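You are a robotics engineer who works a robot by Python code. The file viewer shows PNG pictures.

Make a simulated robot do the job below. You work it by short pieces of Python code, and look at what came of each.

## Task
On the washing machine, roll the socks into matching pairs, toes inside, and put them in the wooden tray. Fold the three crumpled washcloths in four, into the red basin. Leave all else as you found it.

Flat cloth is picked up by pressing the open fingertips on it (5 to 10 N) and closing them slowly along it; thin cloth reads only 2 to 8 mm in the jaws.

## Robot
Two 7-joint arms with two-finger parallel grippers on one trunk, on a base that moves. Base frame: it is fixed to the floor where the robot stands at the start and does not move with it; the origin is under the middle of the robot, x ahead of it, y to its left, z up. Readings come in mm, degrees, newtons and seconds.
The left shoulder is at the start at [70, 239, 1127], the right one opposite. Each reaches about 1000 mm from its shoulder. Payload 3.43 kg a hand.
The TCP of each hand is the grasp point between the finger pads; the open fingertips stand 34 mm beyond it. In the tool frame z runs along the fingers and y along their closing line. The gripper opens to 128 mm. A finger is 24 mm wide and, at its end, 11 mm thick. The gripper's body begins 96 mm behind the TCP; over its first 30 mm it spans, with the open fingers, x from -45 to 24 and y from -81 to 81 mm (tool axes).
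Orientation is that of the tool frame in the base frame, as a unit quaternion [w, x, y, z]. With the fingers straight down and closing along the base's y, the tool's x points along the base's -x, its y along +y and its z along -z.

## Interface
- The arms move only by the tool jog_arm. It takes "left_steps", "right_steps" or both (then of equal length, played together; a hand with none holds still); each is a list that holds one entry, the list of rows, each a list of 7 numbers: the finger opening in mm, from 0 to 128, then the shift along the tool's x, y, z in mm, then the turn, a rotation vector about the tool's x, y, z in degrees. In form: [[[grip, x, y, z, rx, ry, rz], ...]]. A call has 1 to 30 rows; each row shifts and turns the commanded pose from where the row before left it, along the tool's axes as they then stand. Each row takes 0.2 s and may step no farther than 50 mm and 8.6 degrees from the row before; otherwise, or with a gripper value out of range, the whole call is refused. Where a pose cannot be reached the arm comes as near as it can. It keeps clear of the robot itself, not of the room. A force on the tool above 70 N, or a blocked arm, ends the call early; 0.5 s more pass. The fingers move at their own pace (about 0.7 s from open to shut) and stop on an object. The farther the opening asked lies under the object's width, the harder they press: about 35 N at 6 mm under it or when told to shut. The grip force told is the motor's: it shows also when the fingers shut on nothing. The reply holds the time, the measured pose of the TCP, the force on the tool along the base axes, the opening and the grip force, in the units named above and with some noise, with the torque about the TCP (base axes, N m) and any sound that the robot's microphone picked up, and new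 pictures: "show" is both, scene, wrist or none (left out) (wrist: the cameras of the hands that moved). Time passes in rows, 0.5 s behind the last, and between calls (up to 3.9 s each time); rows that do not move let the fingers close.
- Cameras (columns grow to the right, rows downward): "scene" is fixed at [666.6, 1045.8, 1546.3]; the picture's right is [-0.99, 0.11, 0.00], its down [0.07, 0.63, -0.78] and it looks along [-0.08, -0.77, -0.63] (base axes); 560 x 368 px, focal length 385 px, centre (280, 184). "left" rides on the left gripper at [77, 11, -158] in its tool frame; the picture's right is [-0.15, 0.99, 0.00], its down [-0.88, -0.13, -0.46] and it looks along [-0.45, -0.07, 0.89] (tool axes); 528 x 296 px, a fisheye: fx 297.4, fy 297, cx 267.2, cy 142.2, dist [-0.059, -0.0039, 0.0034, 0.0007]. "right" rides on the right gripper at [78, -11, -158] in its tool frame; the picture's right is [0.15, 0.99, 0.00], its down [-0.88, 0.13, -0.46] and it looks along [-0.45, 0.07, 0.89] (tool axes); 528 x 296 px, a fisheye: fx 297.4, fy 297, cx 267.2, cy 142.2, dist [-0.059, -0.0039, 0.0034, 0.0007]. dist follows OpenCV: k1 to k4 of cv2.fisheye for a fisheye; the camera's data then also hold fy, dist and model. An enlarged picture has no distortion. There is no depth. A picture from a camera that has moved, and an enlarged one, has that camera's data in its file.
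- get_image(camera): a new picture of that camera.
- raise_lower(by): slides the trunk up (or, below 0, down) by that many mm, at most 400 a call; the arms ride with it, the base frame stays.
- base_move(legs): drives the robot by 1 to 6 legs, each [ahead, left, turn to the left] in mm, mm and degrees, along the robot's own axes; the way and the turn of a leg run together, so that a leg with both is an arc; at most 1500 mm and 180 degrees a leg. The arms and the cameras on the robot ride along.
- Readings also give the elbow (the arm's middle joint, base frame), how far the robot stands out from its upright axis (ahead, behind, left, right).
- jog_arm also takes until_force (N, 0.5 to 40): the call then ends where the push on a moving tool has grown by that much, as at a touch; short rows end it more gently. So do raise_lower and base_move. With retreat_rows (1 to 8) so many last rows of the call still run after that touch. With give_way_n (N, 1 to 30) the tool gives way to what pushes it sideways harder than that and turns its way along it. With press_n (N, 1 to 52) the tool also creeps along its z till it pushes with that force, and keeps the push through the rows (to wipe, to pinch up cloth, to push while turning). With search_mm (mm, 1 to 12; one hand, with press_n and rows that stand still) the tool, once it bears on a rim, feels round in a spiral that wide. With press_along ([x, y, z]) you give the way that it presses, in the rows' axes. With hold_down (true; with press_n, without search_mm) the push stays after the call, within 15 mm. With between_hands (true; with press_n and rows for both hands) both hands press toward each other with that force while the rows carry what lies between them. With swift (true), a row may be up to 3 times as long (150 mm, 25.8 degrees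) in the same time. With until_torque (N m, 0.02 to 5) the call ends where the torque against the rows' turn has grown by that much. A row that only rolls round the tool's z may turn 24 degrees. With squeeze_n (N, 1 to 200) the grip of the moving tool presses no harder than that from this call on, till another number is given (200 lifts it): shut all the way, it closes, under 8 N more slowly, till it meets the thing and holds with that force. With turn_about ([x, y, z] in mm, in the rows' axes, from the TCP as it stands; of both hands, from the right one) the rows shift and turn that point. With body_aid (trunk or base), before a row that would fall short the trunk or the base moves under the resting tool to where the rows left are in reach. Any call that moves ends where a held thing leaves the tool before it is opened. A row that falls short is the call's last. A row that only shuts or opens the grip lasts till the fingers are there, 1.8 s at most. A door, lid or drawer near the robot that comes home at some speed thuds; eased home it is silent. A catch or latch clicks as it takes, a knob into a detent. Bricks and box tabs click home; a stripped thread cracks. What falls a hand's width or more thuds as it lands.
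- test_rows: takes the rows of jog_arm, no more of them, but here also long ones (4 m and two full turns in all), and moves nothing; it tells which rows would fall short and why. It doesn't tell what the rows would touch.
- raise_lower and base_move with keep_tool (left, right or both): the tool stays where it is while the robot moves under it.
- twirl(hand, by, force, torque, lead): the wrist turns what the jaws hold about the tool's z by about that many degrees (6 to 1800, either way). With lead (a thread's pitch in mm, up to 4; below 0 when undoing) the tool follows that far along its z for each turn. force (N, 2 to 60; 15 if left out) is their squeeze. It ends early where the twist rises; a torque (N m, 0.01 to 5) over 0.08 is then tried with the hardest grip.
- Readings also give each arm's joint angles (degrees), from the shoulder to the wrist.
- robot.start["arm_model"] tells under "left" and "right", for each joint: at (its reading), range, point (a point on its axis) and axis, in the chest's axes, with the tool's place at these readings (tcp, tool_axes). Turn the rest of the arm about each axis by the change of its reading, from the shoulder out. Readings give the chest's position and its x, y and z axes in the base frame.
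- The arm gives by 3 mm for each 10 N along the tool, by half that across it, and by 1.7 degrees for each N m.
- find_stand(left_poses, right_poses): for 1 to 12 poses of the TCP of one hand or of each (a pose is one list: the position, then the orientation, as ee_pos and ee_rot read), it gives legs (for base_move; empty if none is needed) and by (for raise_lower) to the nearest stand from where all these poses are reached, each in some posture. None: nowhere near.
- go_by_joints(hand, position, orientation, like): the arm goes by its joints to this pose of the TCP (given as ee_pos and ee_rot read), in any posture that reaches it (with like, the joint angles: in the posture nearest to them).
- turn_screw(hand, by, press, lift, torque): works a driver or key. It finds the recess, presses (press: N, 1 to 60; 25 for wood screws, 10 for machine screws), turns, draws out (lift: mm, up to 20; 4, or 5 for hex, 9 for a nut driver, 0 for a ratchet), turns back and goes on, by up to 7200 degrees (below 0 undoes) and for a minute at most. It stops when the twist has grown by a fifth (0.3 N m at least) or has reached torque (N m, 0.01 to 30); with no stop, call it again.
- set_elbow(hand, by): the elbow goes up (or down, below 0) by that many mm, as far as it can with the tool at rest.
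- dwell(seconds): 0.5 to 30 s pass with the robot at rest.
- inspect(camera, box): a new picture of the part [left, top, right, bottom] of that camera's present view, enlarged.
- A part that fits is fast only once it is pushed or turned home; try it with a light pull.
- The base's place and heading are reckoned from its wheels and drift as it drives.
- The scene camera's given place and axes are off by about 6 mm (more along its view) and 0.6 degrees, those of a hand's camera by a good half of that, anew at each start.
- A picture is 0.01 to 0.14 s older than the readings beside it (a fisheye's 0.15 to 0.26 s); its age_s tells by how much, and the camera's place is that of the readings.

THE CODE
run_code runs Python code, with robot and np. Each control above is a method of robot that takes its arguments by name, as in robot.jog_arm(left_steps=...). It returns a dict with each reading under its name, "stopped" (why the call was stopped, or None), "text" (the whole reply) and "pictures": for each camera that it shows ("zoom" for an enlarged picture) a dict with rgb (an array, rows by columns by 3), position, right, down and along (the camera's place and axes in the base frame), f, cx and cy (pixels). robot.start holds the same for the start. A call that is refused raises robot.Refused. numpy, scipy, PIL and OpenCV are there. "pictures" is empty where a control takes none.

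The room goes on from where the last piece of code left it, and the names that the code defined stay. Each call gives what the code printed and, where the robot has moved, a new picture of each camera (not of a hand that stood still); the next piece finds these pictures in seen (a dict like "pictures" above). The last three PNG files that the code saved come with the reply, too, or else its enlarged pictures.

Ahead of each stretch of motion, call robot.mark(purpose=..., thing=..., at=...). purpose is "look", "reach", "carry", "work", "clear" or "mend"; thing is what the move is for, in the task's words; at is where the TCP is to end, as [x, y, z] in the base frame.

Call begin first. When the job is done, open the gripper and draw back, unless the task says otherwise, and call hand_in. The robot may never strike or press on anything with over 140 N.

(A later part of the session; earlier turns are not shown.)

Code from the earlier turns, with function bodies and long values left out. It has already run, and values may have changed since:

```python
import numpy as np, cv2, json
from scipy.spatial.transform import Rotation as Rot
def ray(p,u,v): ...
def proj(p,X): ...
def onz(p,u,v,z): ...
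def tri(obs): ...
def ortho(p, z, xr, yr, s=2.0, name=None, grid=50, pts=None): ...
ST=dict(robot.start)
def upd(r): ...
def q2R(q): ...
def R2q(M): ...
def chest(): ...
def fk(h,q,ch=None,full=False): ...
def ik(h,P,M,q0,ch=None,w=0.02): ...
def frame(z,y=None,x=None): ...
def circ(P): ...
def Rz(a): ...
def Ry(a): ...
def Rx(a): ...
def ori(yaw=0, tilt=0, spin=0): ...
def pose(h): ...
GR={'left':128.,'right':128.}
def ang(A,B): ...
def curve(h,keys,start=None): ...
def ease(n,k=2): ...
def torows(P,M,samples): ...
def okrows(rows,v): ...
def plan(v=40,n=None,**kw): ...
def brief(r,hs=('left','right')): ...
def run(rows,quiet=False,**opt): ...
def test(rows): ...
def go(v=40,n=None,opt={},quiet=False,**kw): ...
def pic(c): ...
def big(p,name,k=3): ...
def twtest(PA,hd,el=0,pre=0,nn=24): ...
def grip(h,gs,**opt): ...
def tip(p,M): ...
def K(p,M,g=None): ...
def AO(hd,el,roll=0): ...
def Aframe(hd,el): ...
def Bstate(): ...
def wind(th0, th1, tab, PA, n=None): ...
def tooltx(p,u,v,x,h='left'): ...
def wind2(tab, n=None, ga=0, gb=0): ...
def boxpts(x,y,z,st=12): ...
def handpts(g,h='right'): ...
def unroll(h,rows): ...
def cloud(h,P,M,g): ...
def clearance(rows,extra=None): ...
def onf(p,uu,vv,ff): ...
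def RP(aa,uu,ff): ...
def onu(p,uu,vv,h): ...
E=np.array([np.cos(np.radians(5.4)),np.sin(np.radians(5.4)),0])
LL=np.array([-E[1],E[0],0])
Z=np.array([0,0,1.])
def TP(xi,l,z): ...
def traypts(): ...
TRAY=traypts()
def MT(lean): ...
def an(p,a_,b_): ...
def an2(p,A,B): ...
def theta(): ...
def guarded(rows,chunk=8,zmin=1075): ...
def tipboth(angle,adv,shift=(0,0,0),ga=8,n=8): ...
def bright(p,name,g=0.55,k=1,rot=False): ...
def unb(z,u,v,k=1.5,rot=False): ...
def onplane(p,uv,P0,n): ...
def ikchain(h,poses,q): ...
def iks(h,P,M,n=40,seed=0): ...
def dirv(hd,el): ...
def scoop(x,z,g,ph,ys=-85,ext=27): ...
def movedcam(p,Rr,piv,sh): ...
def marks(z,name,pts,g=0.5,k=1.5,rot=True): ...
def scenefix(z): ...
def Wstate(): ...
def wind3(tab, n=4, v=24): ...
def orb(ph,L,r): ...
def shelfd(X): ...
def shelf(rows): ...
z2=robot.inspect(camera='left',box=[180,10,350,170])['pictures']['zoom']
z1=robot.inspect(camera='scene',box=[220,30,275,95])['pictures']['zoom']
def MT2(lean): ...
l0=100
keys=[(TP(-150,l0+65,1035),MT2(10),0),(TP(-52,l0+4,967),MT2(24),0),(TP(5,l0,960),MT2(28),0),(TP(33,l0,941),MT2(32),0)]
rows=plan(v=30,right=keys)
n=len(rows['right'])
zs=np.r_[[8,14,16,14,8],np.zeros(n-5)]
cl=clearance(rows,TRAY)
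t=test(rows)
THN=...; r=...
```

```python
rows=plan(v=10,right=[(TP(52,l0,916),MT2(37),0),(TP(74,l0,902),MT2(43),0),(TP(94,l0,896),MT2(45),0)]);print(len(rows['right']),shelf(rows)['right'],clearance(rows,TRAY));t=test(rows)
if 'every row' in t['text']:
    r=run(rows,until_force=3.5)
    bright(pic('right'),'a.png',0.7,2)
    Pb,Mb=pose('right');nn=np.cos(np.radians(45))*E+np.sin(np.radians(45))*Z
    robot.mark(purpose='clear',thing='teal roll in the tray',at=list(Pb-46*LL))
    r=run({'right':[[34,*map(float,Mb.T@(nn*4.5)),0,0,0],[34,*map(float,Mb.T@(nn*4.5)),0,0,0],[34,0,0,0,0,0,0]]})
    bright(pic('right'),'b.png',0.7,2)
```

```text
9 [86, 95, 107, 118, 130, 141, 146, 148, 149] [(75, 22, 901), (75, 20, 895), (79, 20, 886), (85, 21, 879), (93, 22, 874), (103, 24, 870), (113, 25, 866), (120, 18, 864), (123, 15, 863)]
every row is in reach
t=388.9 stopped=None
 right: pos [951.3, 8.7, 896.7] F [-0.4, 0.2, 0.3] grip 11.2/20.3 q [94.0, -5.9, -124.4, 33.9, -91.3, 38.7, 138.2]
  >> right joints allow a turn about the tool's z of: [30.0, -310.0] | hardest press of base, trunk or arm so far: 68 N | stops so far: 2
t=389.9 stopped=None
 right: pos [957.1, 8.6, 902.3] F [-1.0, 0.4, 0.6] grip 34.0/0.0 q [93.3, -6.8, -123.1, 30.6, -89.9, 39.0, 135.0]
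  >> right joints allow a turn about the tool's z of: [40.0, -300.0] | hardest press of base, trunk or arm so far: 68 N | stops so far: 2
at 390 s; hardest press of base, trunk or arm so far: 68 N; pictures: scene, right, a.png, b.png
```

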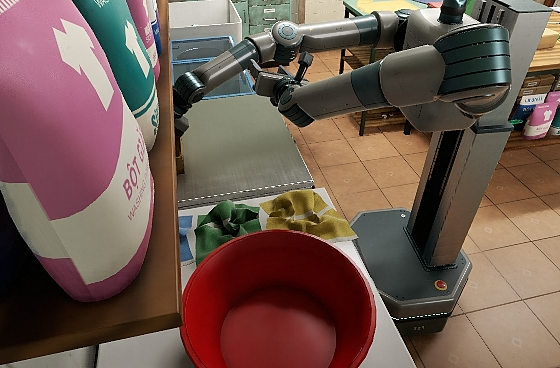

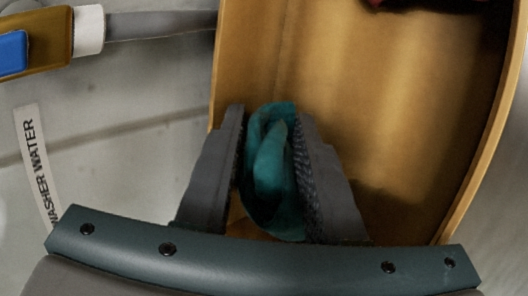

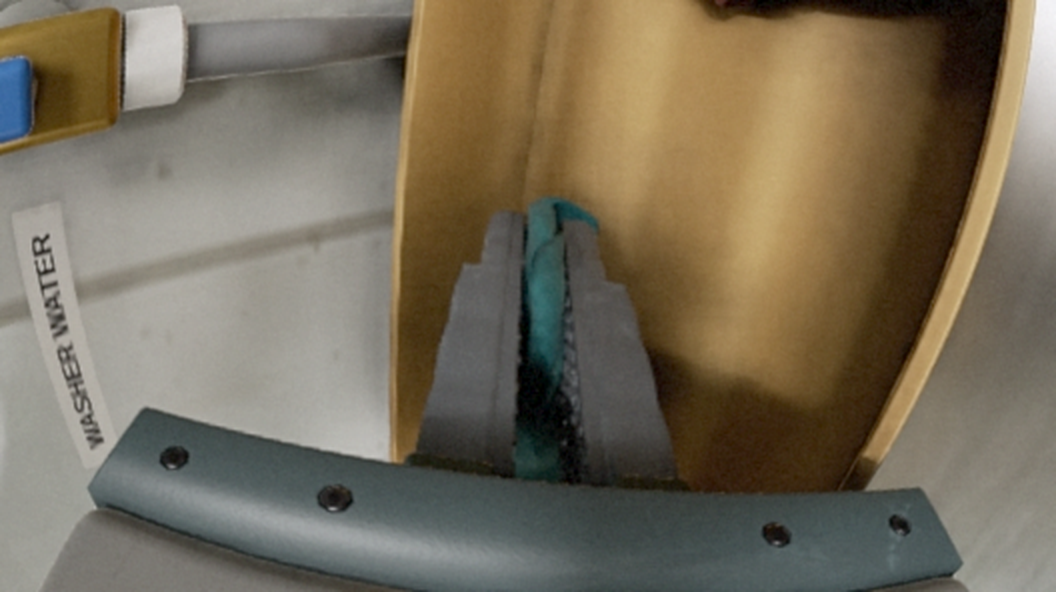

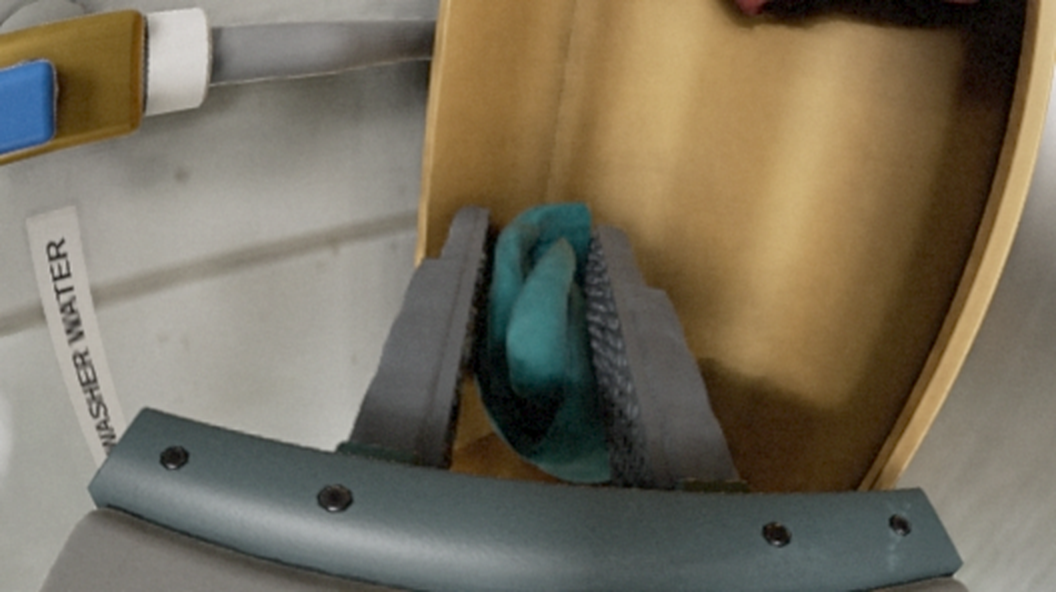

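```python
Pb,Mb=pose('right');GR['right']=42
P0=Pb+3.5*nn-5*Mb[:,2]
rows=plan(v=10,right=[(P0-6*LL,Mb,42),(P0-46*LL-2*Mb[:,2],Mb,42)]);print(clearance(rows,TRAY))
r=run(rows)
z3=robot.inspect(camera='right',box=[180,70,370,250])['pictures']['zoom'];bright(z3,'a.png',0.7,1.4)
```

```text
[(122, 10, 859), (122, 9, 861), (127, 9, 862), (133, 9, 862), (138, 9, 862), (141, 9, 862)]
t=391.5 stopped=None
 right: pos [959.6, -37.3, 910.3] F [-0.2, 0.6, 1.7] grip 42.2/0.0 q [95.9, -0.6, -123.8, 38.4, -91.5, 37.5, 136.9]
  >> right joints allow a turn about the tool's z of: [30.0, -300.0] | hardest press of base, trunk or arm so far: 68 N | stops so far: 2
at 391 s; hardest press of base, trunk or arm so far: 68 N; pictures: scene, right, a.png
```

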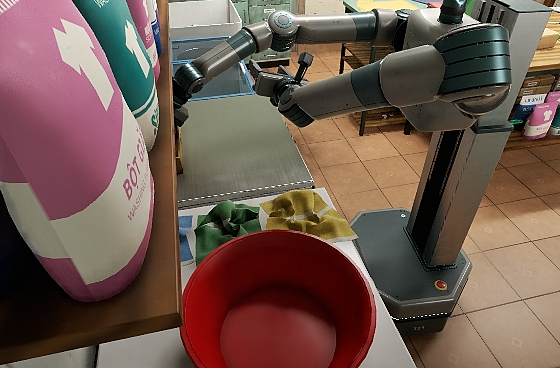

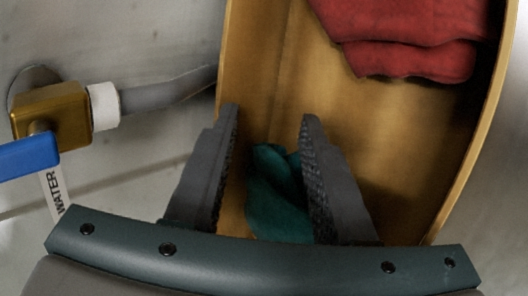

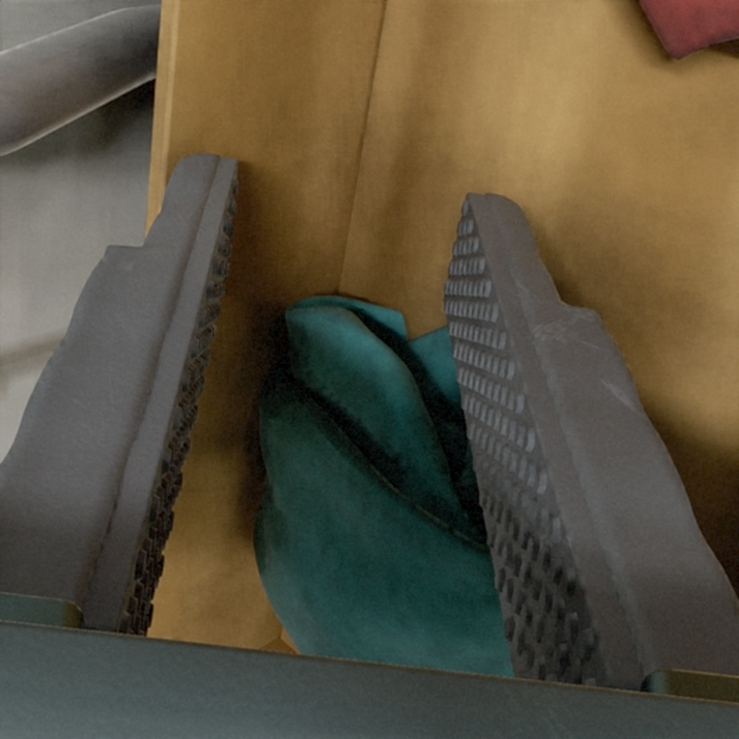

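```python
Pb,Mb=pose('right')
rows=plan(v=26,right=[(Pb-62*Mb[:,2]+[0,0,6],Mb,50),(TP(34,205,990),MT2(33),70),(TP(34,262,1000),MT2(27),84)]);n=len(rows['right'])
rows['left']=[[70,0,0,0,0,0,float(x)] for x in np.diff(np.r_[0,ease(n,1)])*-min(198,21*n)]
print(n,sum(x[6] for x in rows['left']),shelf(rows)['right'],clearance(rows,TRAY));t=test(rows)
if 'every row' in t['text'] and min(shelf(rows)['right'])>15:
    robot.mark(purpose='reach',thing='red socks, too loosely rolled',at=list(TP(34,262,1000)))
    ok=guarded(rows,chunk=5,zmin=1130);THN=theta();print(ok,THN,ST['right_joint angles'])
    pr=pic('right');bright(pr,'a.png',0.8,2);ortho(pr,880,(830,1040),(-260,110),3.5,'b.png',grid=25)
    z3=robot.inspect(camera='right',box=[170,10,380,240])['pictures']['zoom'];bright(z3,'c.png',0.7,1.6)
```

```text
9 -189.0 [130, 123, 119, 101, 77, 55, 41, 32, 27] [(129, 15, 871), (114, 24, 885), (103, 24, 904), (120, 30, 917), (145, 29, 928), (168, 26, 937), (198, 28, 942), (217, 31, 944), (226, 31, 945)]
left hand would fall short: row 7, 8, 9 (row 7: joint 3, 7 at its end (1 is at the shoulder); short by 1.0 mm and 8.0 degrees; another posture of the arm reaches the last pose; with body_aid the robot looks for a place from which the rows are in reach)
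at 391 s; hardest press of base, trunk or arm so far: 68 N; pictures: scene
```

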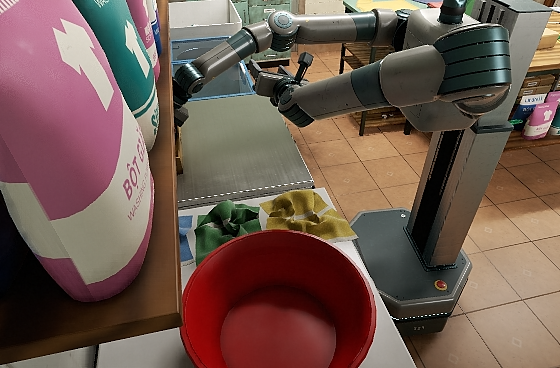

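```python
def leftpath(P1,hd1,el1,th0,th1,g,n):
    Pa,Ma=pose('left');a_=Ma[:,2];hd0=np.degrees(np.arctan2(a_[1],a_[0]));el0=np.degrees(np.arcsin(a_[2]))
    s=[(Pa+(np.array(P1)-Pa)*w,AO(hd0+(hd1-hd0)*w,el0+(el1-el0)*w,th0+(th1-th0)*w),g) for w in ease(n)]
    return torows(Pa,Ma,s)
rows=plan(n=15,v=26,right=[(Pb-62*Mb[:,2]+[0,0,6],Mb,50),(TP(34,205,990),MT2(33),70),(TP(34,262,1000),MT2(27),84)]);n=len(rows['right'])
rows['left']=leftpath([572,95,1125],-70,-20,-198,-100,70,n)
print(n,okrows(rows['left'],40),shelf(rows)['right'],min(c[0] for c in clearance(rows)));t=test(rows)
if 'every row' in t['text'] and min(shelf(rows)['right'])>15:
    robot.mark(purpose='reach',thing='red socks, too loosely rolled',at=list(TP(34,262,1000)))
    r=run(rows);THN=-100;print(ST['left_elbow'])
    pr=pic('right');bright(pr,'a.png',0.8,2);ortho(pr,880,(830,1040),(-260,110),3.5,'b.png',grid=25)
    z3=robot.inspect(camera='right',box=[170,10,380,240])['pictures']['zoom'];bright(z3,'c.png',0.7,1.6)
```

```text
15 True [132, 128, 123, 120, 118, 109, 95, 82, 70, 58, 50, 42, 35, 30, 27] 101
every row is in reach
t=395.7 stopped=None
 right: pos [906.0, -157.3, 999.5] F [-0.1, 0.5, 0.7] grip 83.2/0.0 q [104.3, 12.5, -113.0, 44.7, -77.6, 61.5, 116.3]
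 left: pos [571.9, 95.0, 1125.3] F [1.2, -8.1, -1.1] grip 70.6/0.0 q [141.3, 45.3, -146.1, 122.5, -129.7, -16.6, 136.5]
  >> left joints allow a turn about the tool's z of: [340.0, -40.0] | right joints allow a turn about the tool's z of: [60.0, -280.0] | hardest press of base, trunk or arm so far: 68 N | stops so far: 2
[288.0, 530.0, 1356.0]
at 396 s; hardest press of base, trunk or arm so far: 68 N; pictures: scene, right, left, a.png, b.png, c.png
```

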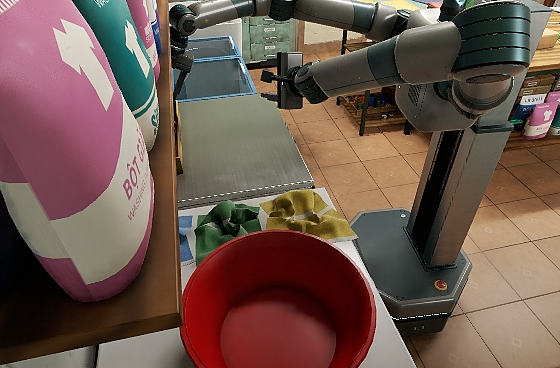

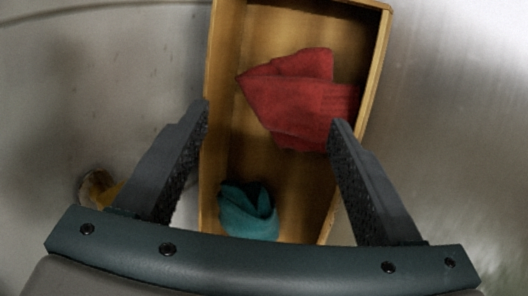

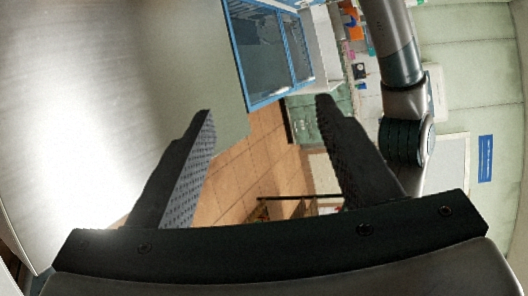

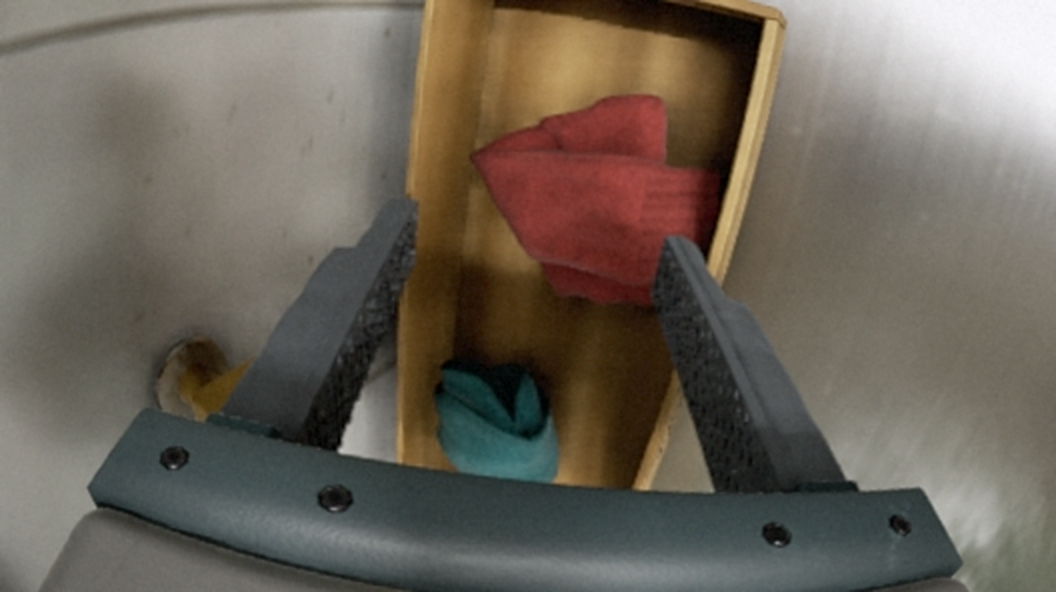

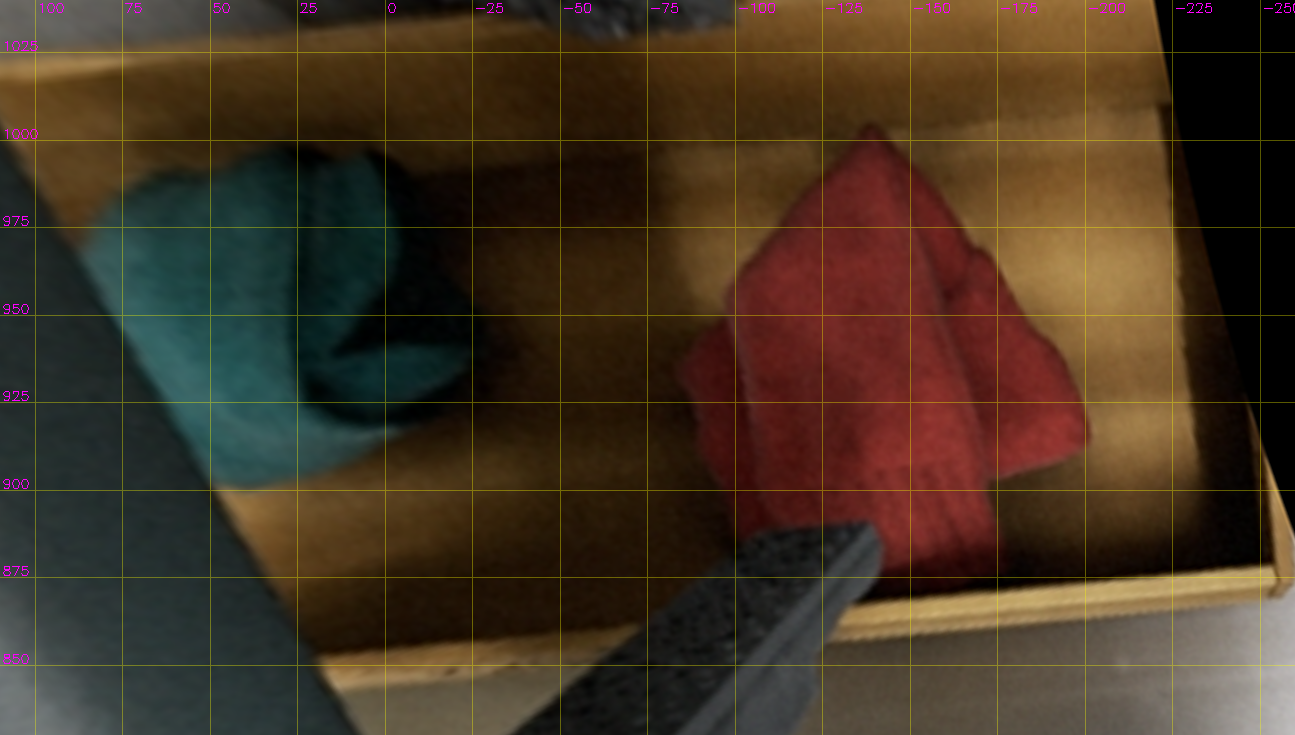

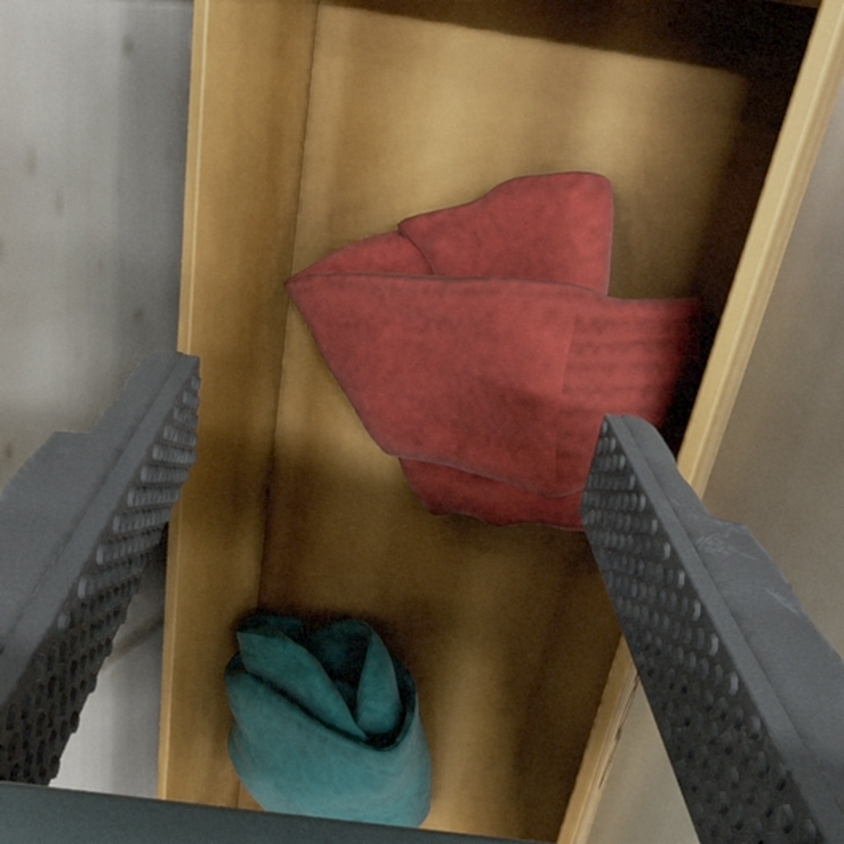

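```python
PRred=pr
M=ori(8,20,180);G=tip([907,-143,861.5],M)
print(((np.array([907,-143,0])-TP(0,0,0))@E).round(),ik('right',G,M,[100,10,-110,40,-80,65,25]))
rows=plan(v=30,right=[(G-70*M[:,2]+6*E,M,122)]);r2=None
print(len(rows['right']),shelf(rows)['right'],clearance(rows,TRAY));t=test(rows)
if 'every row' in t['text'] and min(shelf(rows)['right'])>15:
    robot.mark(purpose='mend',thing='red socks, too loosely rolled: take them by the cuffs',at=list(G))
    r=run(rows)
    pr=pic('right');bright(pr,'a.png',0.8,2);ortho(pr,876,(830,1040),(-260,-40),4,'b.png',grid=25)
```

```text
36.0 (array([  94. ,    7.9, -109.1,   34.4,  -78.6,   63.8,   18.4]), 0.0)
16 [29, 28, 24, 20, 17, 14, 12, 11, 12, 14, 17, 21, 26, 32, 36, 37] [(232, 29, 943), (235, 27, 941), (239, 24, 938), (243, 21, 935), (248, 19, 932), (252, 18, 929), (253, 16, 927), (249, 15, 926), (243, 13, 925), (237, 12, 924), (232, 10, 923), (227, 9, 923), (223, 9, 923), (220, 10, 923), (220, 12, 923), (219, 10, 923)]
every row is in reach
at 396 s; hardest press of base, trunk or arm so far: 68 N; pictures: scene
```

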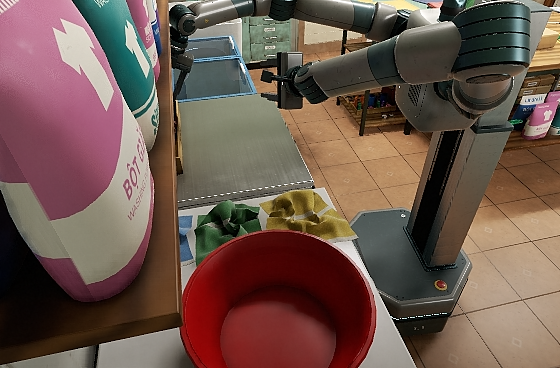

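```python
rows=plan(v=30,right=[(TP(16,252,968),ori(7,27,135),105),(G-62*M[:,2]+6*E,ori(8,22,180),122)])
print(len(rows['right']),shelf(rows)['right'],clearance(rows,TRAY));t=test(rows)
if 'every row' in t['text'] and min(shelf(rows)['right'])>22 and min(c[1] for c in clearance(rows,TRAY))>6:
    robot.mark(purpose='mend',thing='red socks, too loosely rolled: take them by the cuffs',at=list(G))
    r=run(rows)
    pr=pic('right');bright(pr,'a.png',0.8,2);ortho(pr,876,(830,1040),(-260,-40),4,'b.png',grid=25)
```

```text
16 [30, 32, 31, 31, 31, 32, 34, 36, 37, 37, 39, 41, 44, 47, 49, 49] [(232, 29, 942), (231, 24, 938), (230, 18, 932), (231, 15, 927), (234, 12, 922), (235, 9, 918), (231, 7, 915), (224, 5, 913), (220, 3, 912), (217, 2, 911), (215, 2, 911), (214, 1, 912), (214, 3, 912), (215, 7, 914), (216, 11, 915), (217, 8, 916)]
every row is in reach
at 396 s; hardest press of base, trunk or arm so far: 68 N; pictures: scene
```

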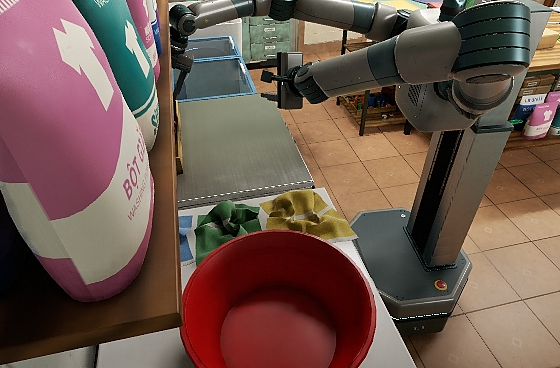

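```python
rows=plan(v=30,right=[(TP(10,252,986),ori(7,28,135),100),(G-72*M[:,2]+6*E,ori(8,23,180),122)])
print(len(rows['right']),shelf(rows)['right'],clearance(rows,TRAY));t=test(rows)
if 'every row' in t['text'] and min(shelf(rows)['right'])>22 and min(c[1] for c in clearance(rows,TRAY))>8:
    robot.mark(purpose='mend',thing='red socks, too loosely rolled: take them by the cuffs',at=list(G))
    r=run(rows)
    pr=pic('right');bright(pr,'a.png',0.8,2);ortho(pr,876,(830,1040),(-260,-40),4,'b.png',grid=25)
```

```text
16 [30, 30, 30, 31, 32, 34, 37, 39, 40, 39, 39, 40, 43, 46, 49, 49] [(231, 30, 944), (231, 28, 942), (230, 27, 940), (230, 26, 938), (233, 26, 936), (233, 25, 934), (230, 24, 933), (223, 22, 931), (219, 21, 930), (216, 19, 930), (214, 16, 929), (213, 14, 928), (213, 13, 927), (213, 13, 926), (214, 15, 925), (215, 12, 925)]
every row is in reach
t=399.4 stopped=None
 right: pos [876.6, -146.9, 961.3] F [-0.4, 0.4, 1.1] grip 122.1/0.1 q [101.9, 14.9, -109.6, 51.6, -81.8, 64.1, 28.8]
  >> right joints allow a turn about the tool's z of: [140.0, -200.0] | hardest press of base, trunk or arm so far: 68 N | stops so far: 2
at 399 s; hardest press of base, trunk or arm so far: 68 N; pictures: scene, right, a.png, b.png
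```

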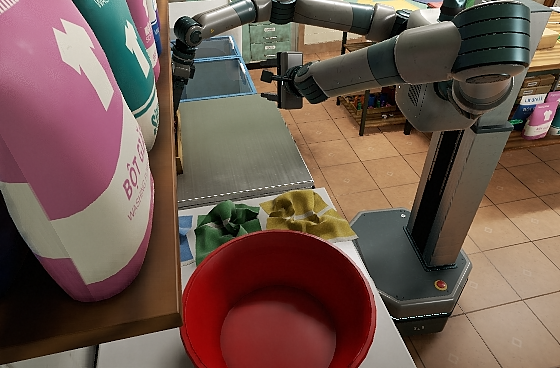

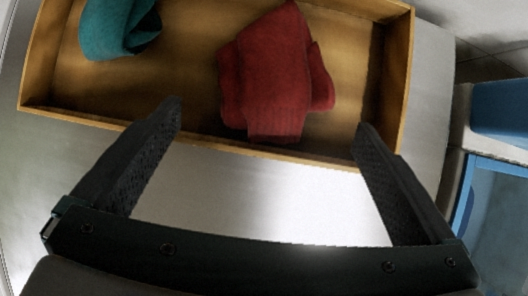

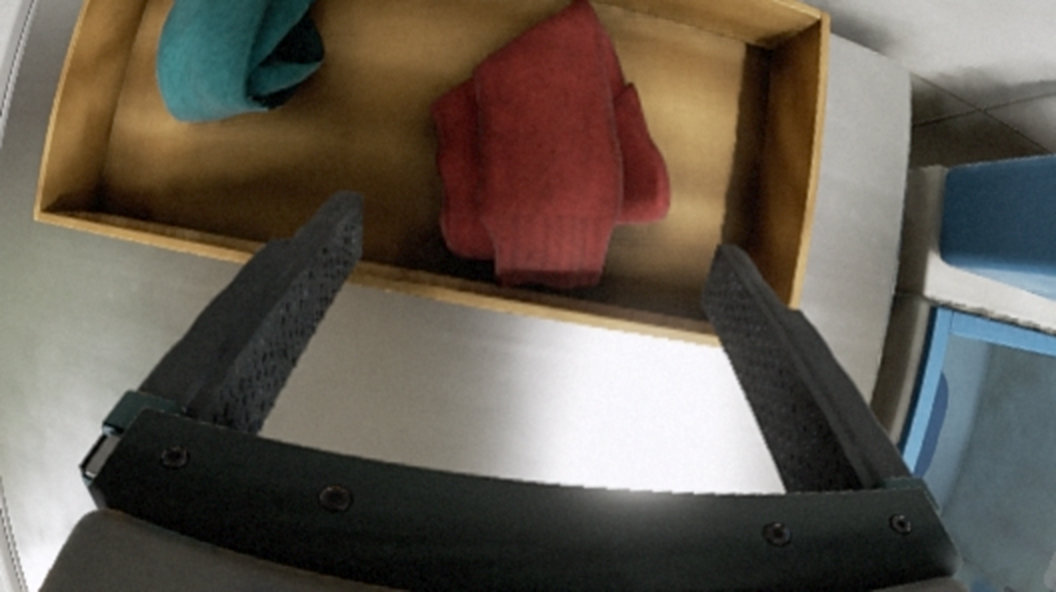

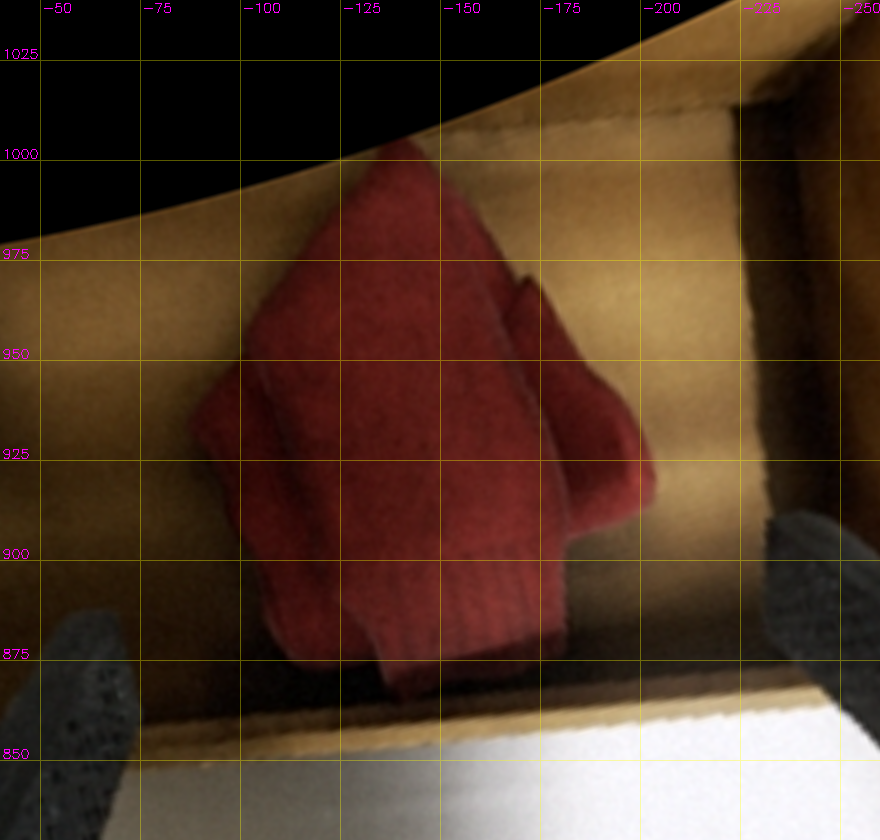

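```python
M=ori(7,19,180);G=tip([900,-145,861.5],M)
robot.mark(purpose='mend',thing='red socks: take them by the cuffs',at=list(G))
rows=plan(v=14,right=[(G-30*M[:,2]+3*E,M,120),(G,M,120)]);t=test(rows)
if 'every row' in t['text']:
    r=run(rows,until_force=4)
    if not r['stopped'] or pose('right')[0][2]<G[2]+6:
        r=run({'right':[[60,0,0,0.1,0,0,0],[28,0,0,0.1,0,0,0],[0,0,0,0,0,0,0]]},squeeze_n=15)
    bright(pic('right'),'a.png',0.8,2)
```

```text
every row is in reach
t=402.6 stopped=stopped in row 6 (right hand): the force on the tool changed by as much as was asked; the commanded pose now lies on the row's line, as far along as the tool got
 right: pos [886.4, -146.6, 904.6] F [0.3, 0.1, 1.8] grip 119.1/0.1 q [96.0, 10.5, -108.6, 40.7, -80.0, 65.3, 23.0]
  >> right joints allow a turn about the tool's z of: [150.0, -190.0] | hardest press of base, trunk or arm so far: 68 N | stops so far: 2 | stopped in row 6 (right hand): the force on the tool changed by as much as was asked; the commanded pose now lies on the row's line, as far along as the tool got
at 403 s; hardest press of base, trunk or arm so far: 68 N; pictures: scene, right, a.png
```

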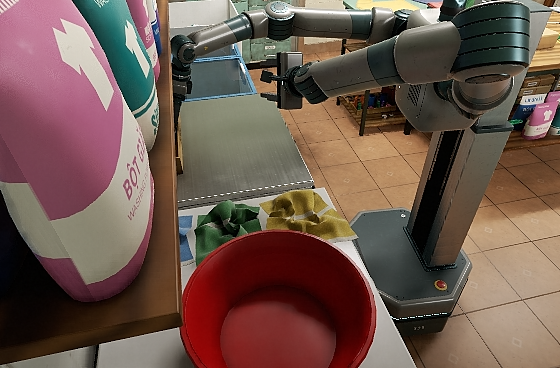

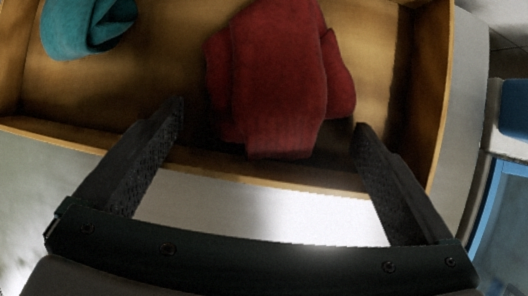

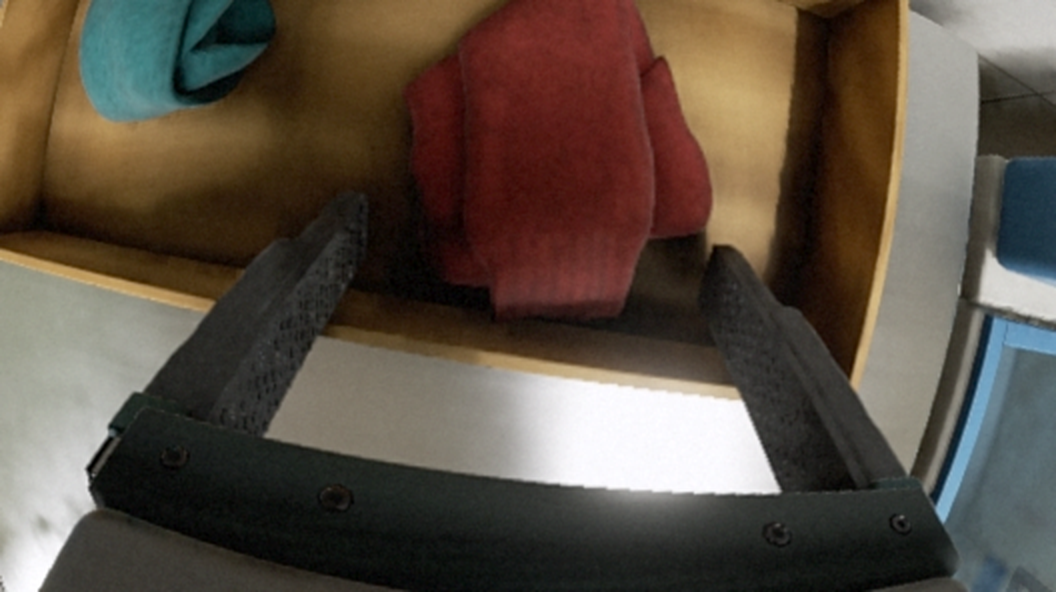

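```python
Pb,Mb=pose('right');GR['right']=120
rows=plan(v=5,right=[(Pb+3.5*E+[0,0,-1],M,120),(G+2.5*E,M,120)])
r=run(rows,until_force=4)
if pose('right')[0][2]<G[2]+6:
    r=run({'right':[[60,0,0,0.1,0,0,0],[28,0,0,0.1,0,0,0],[0,0,0,0,0,0,0]]},squeeze_n=15)
bright(pic('right'),'a.png',0.8,2)
```

```text
t=403.9 stopped=None
 right: pos [892.3, -147.1, 893.8] F [-0.8, 0.5, 1.6] grip 119.1/0.1 q [94.8, 9.1, -108.8, 37.8, -80.4, 64.8, 21.7]
  >> right joints allow a turn about the tool's z of: [150.0, -190.0] | hardest press of base, trunk or arm so far: 68 N | stops so far: 2
t=410.3 stopped=None
 right: pos [892.1, -146.5, 893.9] F [-0.6, 0.2, 1.0] grip 12.9/13.9 q [94.8, 9.2, -108.8, 38.1, -80.6, 64.7, 22.3]
  >> right joints allow a turn about the tool's z of: [150.0, -190.0] | hardest press of base, trunk or arm so far: 68 N | stops so far: 2
at 410 s; hardest press of base, trunk or arm so far: 68 N; pictures: scene, right, a.png
```

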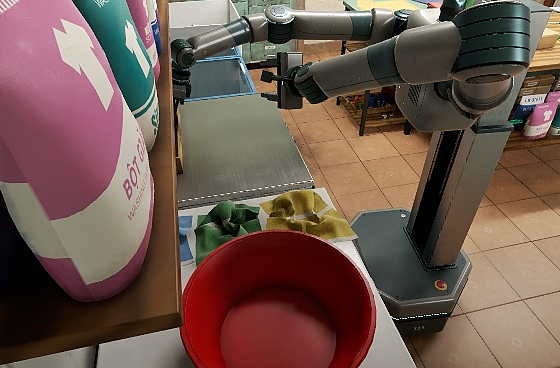

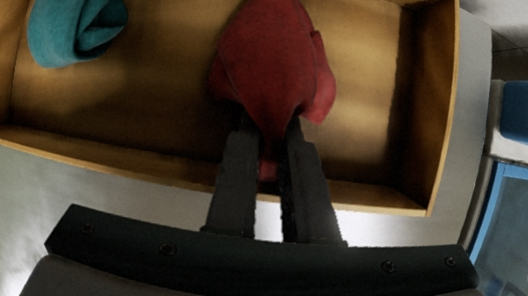

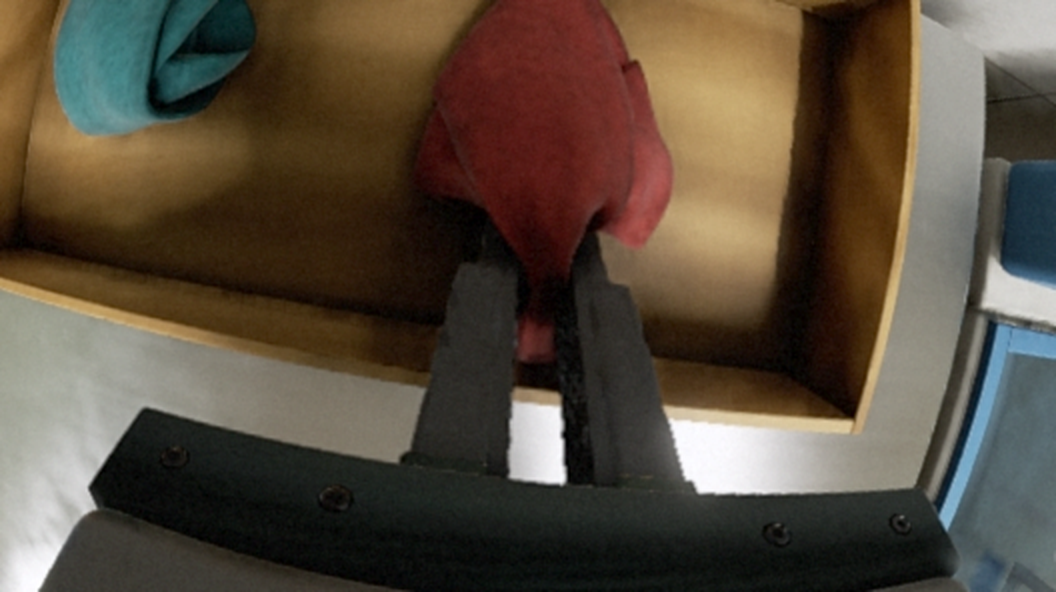

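```python
Pb,Mb=pose('right')
rows=plan(v=32,right=[(Pb+[-6,0,62],ori(7,24,180),0),([800,-140,1010],ori(9,20,180),0),([690,-118,1085],ori(12,2,180),0),K([604,-98,1112],ori(14,-24,180),0)])
print(len(rows['right']),shelf(rows)['right'],clearance(rows,TRAY));t=test(rows)
if 'every row' in t['text'] and min(shelf(rows)['right'])>22:
    robot.mark(purpose='mend',thing='red socks, lifted out to be rolled again',at=[618,-95,1143])
    r=run(rows);print(ST['right_elbow'])
    Mx=AO(-70,-22,0);qq=Rot.from_matrix(Mx).as_quat()
    robot.mark(purpose='reach',thing='red socks, heel fold',at=[580,66,1105])
    r=upd(robot.go_by_joints(hand='left',position=[580,66,1105],orientation=[float(qq[3]),*map(float,qq[:3])],like=[121,51,-119,122,-48,11,151]));brief(r,['left']);print(ST['left_elbow']);THN=0
    z1=robot.inspect(camera='scene',box=[200,35,280,115])['pictures']['zoom']
    z2=robot.inspect(camera='left',box=[190,20,350,200])['pictures']['zoom']
    z3=robot.inspect(camera='right',box=[165,0,365,200])['pictures']['zoom']
    bright(z1,'a.png',0.6,1.5);bright(z2,'b.png',0.6,1.5,True);bright(z3,'c.png',0.7,1.5)
```

```text
15 [82, 63, 49, 50, 63, 64, 55, 51, 55, 60, 60, 60, 59, 59, 55] [(219, 6, 870), (216, 12, 894), (214, 19, 923), (202, 28, 942), (179, 53, 958), (161, 81, 974), (151, 112, 993), (133, 145, 1012), (119, 178, 1032), (107, 208, 1050), (103, 236, 1065), (102, 263, 1068), (102, 288, 1068), (102, 304, 1068), (101, 311, 1068)]
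every row is in reach
t=418.4 stopped=None
 right: pos [618.2, -96.2, 1144.6] F [0.9, 0.4, -1.2] grip 12.9/13.5 q [120.4, 9.9, -113.1, 58.9, -43.3, 112.8, 31.8]
  >> right joints allow a turn about the tool's z of: [150.0, -200.0] | hardest press of base, trunk or arm so far: 68 N | stops so far: 2
[444.0, -285.0, 1332.0]
t=421.9 stopped=None
 left: pos [579.8, 66.6, 1105.1] F [1.4, -8.0, -1.1] grip 70.6/0.1 q [120.2, 51.5, -117.8, 121.8, -47.3, 10.9, 149.5]
  >> hardest press of base, trunk or arm so far: 68 N | stops so far: 2
[329.0, 556.0, 1259.0]
at 422 s; hardest press of base, trunk or arm so far: 68 N; pictures: scene, right, left, a.png, b.png, c.png
```

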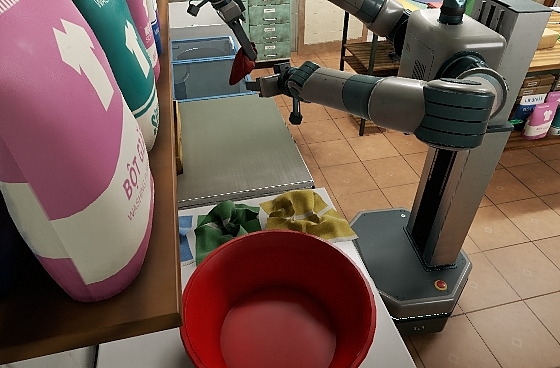

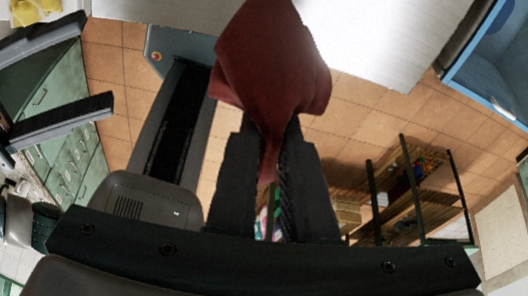

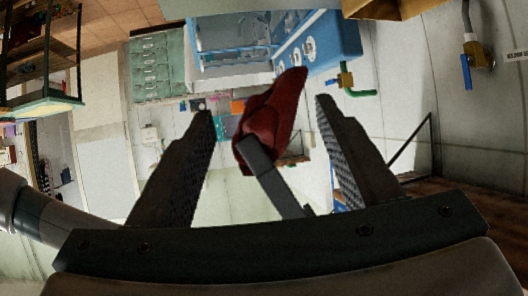

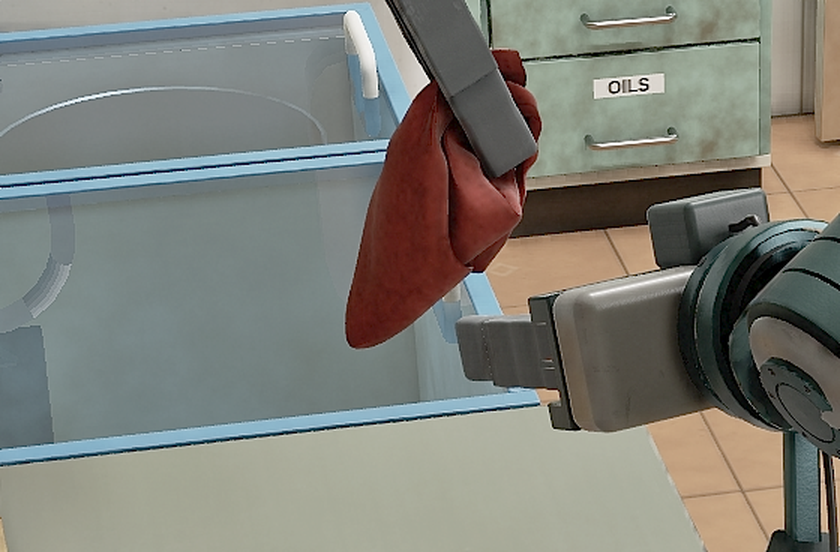

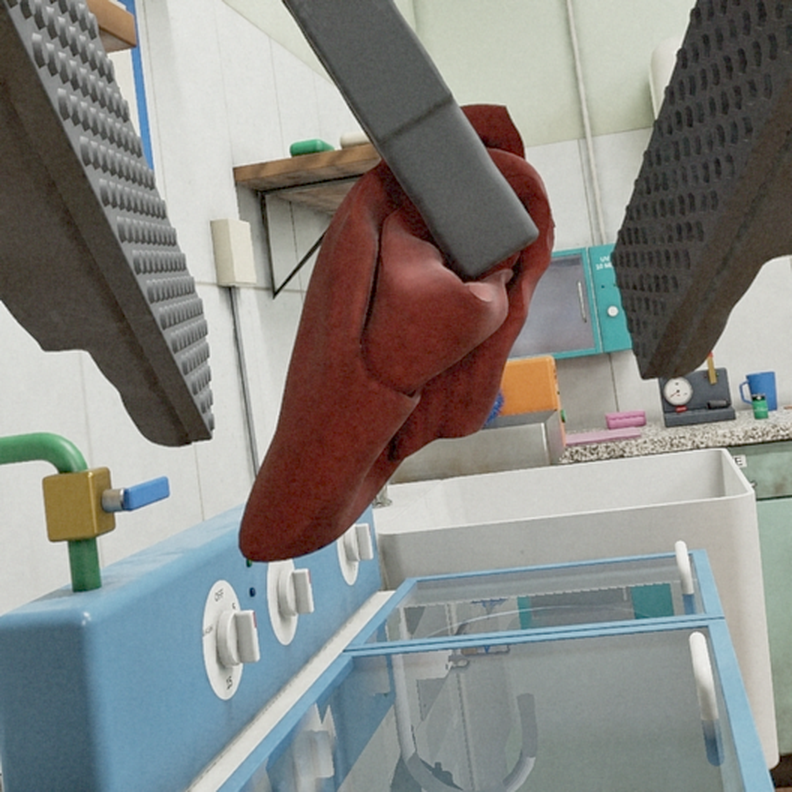

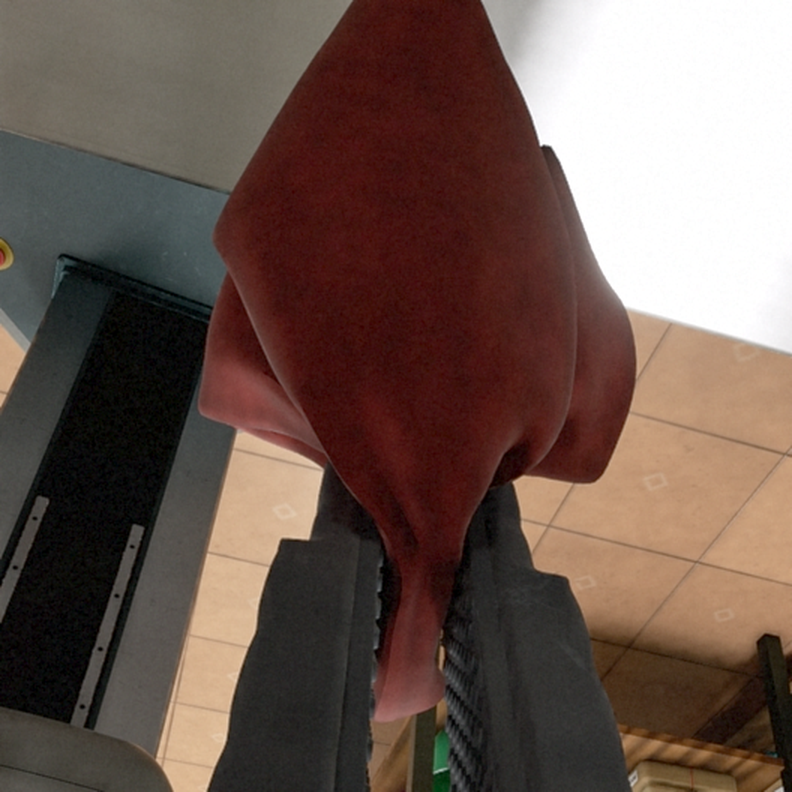

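```python
print('outer corner',tri([(z2,*unb(z2,415,395,1.5,True)),(z3,*unb(z3,215,240))]))
print('inner corner',tri([(z2,*unb(z2,490,300,1.5,True)),(z3,*unb(z3,200,410))]))
print('lobe corner',tri([(z2,*unb(z2,450,437,1.5,True)),(z3,*unb(z3,547,147))]))
print('tip',tri([(z2,*unb(z2,255,560,1.5,True)),(scenefix(z1),*unb(z1,355,348))]))
Pb,Mb=pose('right');tb=Pb+34*Mb[:,2]
for s in(10,0,-10,-20): print(s,onplane(z2,unb(z2,255,560,1.5,True),tb+s*LL,LL).round())
print(proj(z3,np.array([672,-88,1030.]))*1.5,proj(z3,np.array([676,-100,1028.]))*1.5)
```

```text
outer corner (array([ 618.2,  -50.8, 1079.2]), [1.4, 1.4])
inner corner (array([ 595.7,  -57.3, 1101.3]), [0.8, 0.8])
lobe corner (array([ 639.5, -113.7, 1057.3]), [13.7, 13.7])
tip (array([ 674.2,  -68. , 1039.7]), [1.0, 1.0])
10 [ 681.  -84. 1038.]
0 [ 686.  -93. 1036.]
-10 [ 690. -103. 1035.]
-20 [ 695. -113. 1033.]
[497.3784765  -36.97767946] [558.72479905 -35.25772247]
at 422 s; hardest press of base, trunk or arm so far: 68 N; pictures: none, as the robot has not moved
```

```python
Mg=AO(-74,-24,-30);PA0=tip([653,-92,1060],Mg)
rows=plan(v=24,left=[(PA0-55*Mg[:,2],Mg,76),(PA0,Mg,74)]);print(clearance(rows));t=test(rows)
if 'every row' in t['text']:
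    robot.mark(purpose='mend',thing='red socks, held at the heel fold',at=list(PA0))
    r=run(rows);print(ST['left_elbow'])
    z2=robot.inspect(camera='left',box=[170,20,370,230])['pictures']['zoom'];bright(z2,'a.png',0.6,1.3,True)
    z1=robot.inspect(camera='scene',box=[215,35,275,100])['pictures']['zoom'];bright(z1,'b.png',0.6,1.5)
    bright(pic('right'),'c.png',0.7,2)
```

```text
[(109, None, 1062), (102, None, 1062), (90, None, 1063), (75, None, 1063), (60, None, 1059), (48, None, 1052), (42, None, 1043), (39, None, 1033), (33, None, 1028)]
every row is in reach
t=425.0 stopped=None
 left: pos [644.7, -63.4, 1073.3] F [0.8, -7.5, -0.9] grip 73.6/0.1 q [108.9, 32.2, -109.4, 105.5, -56.4, 12.1, 128.0]
  >> left joints allow a turn about the tool's z of: [310.0, -160.0] | hardest press of base, trunk or arm so far: 68 N | stops so far: 2
[433.0, 441.0, 1238.9]
at 425 s; hardest press of base, trunk or arm so far: 68 N; pictures: scene, left, a.png, b.png, c.png
```

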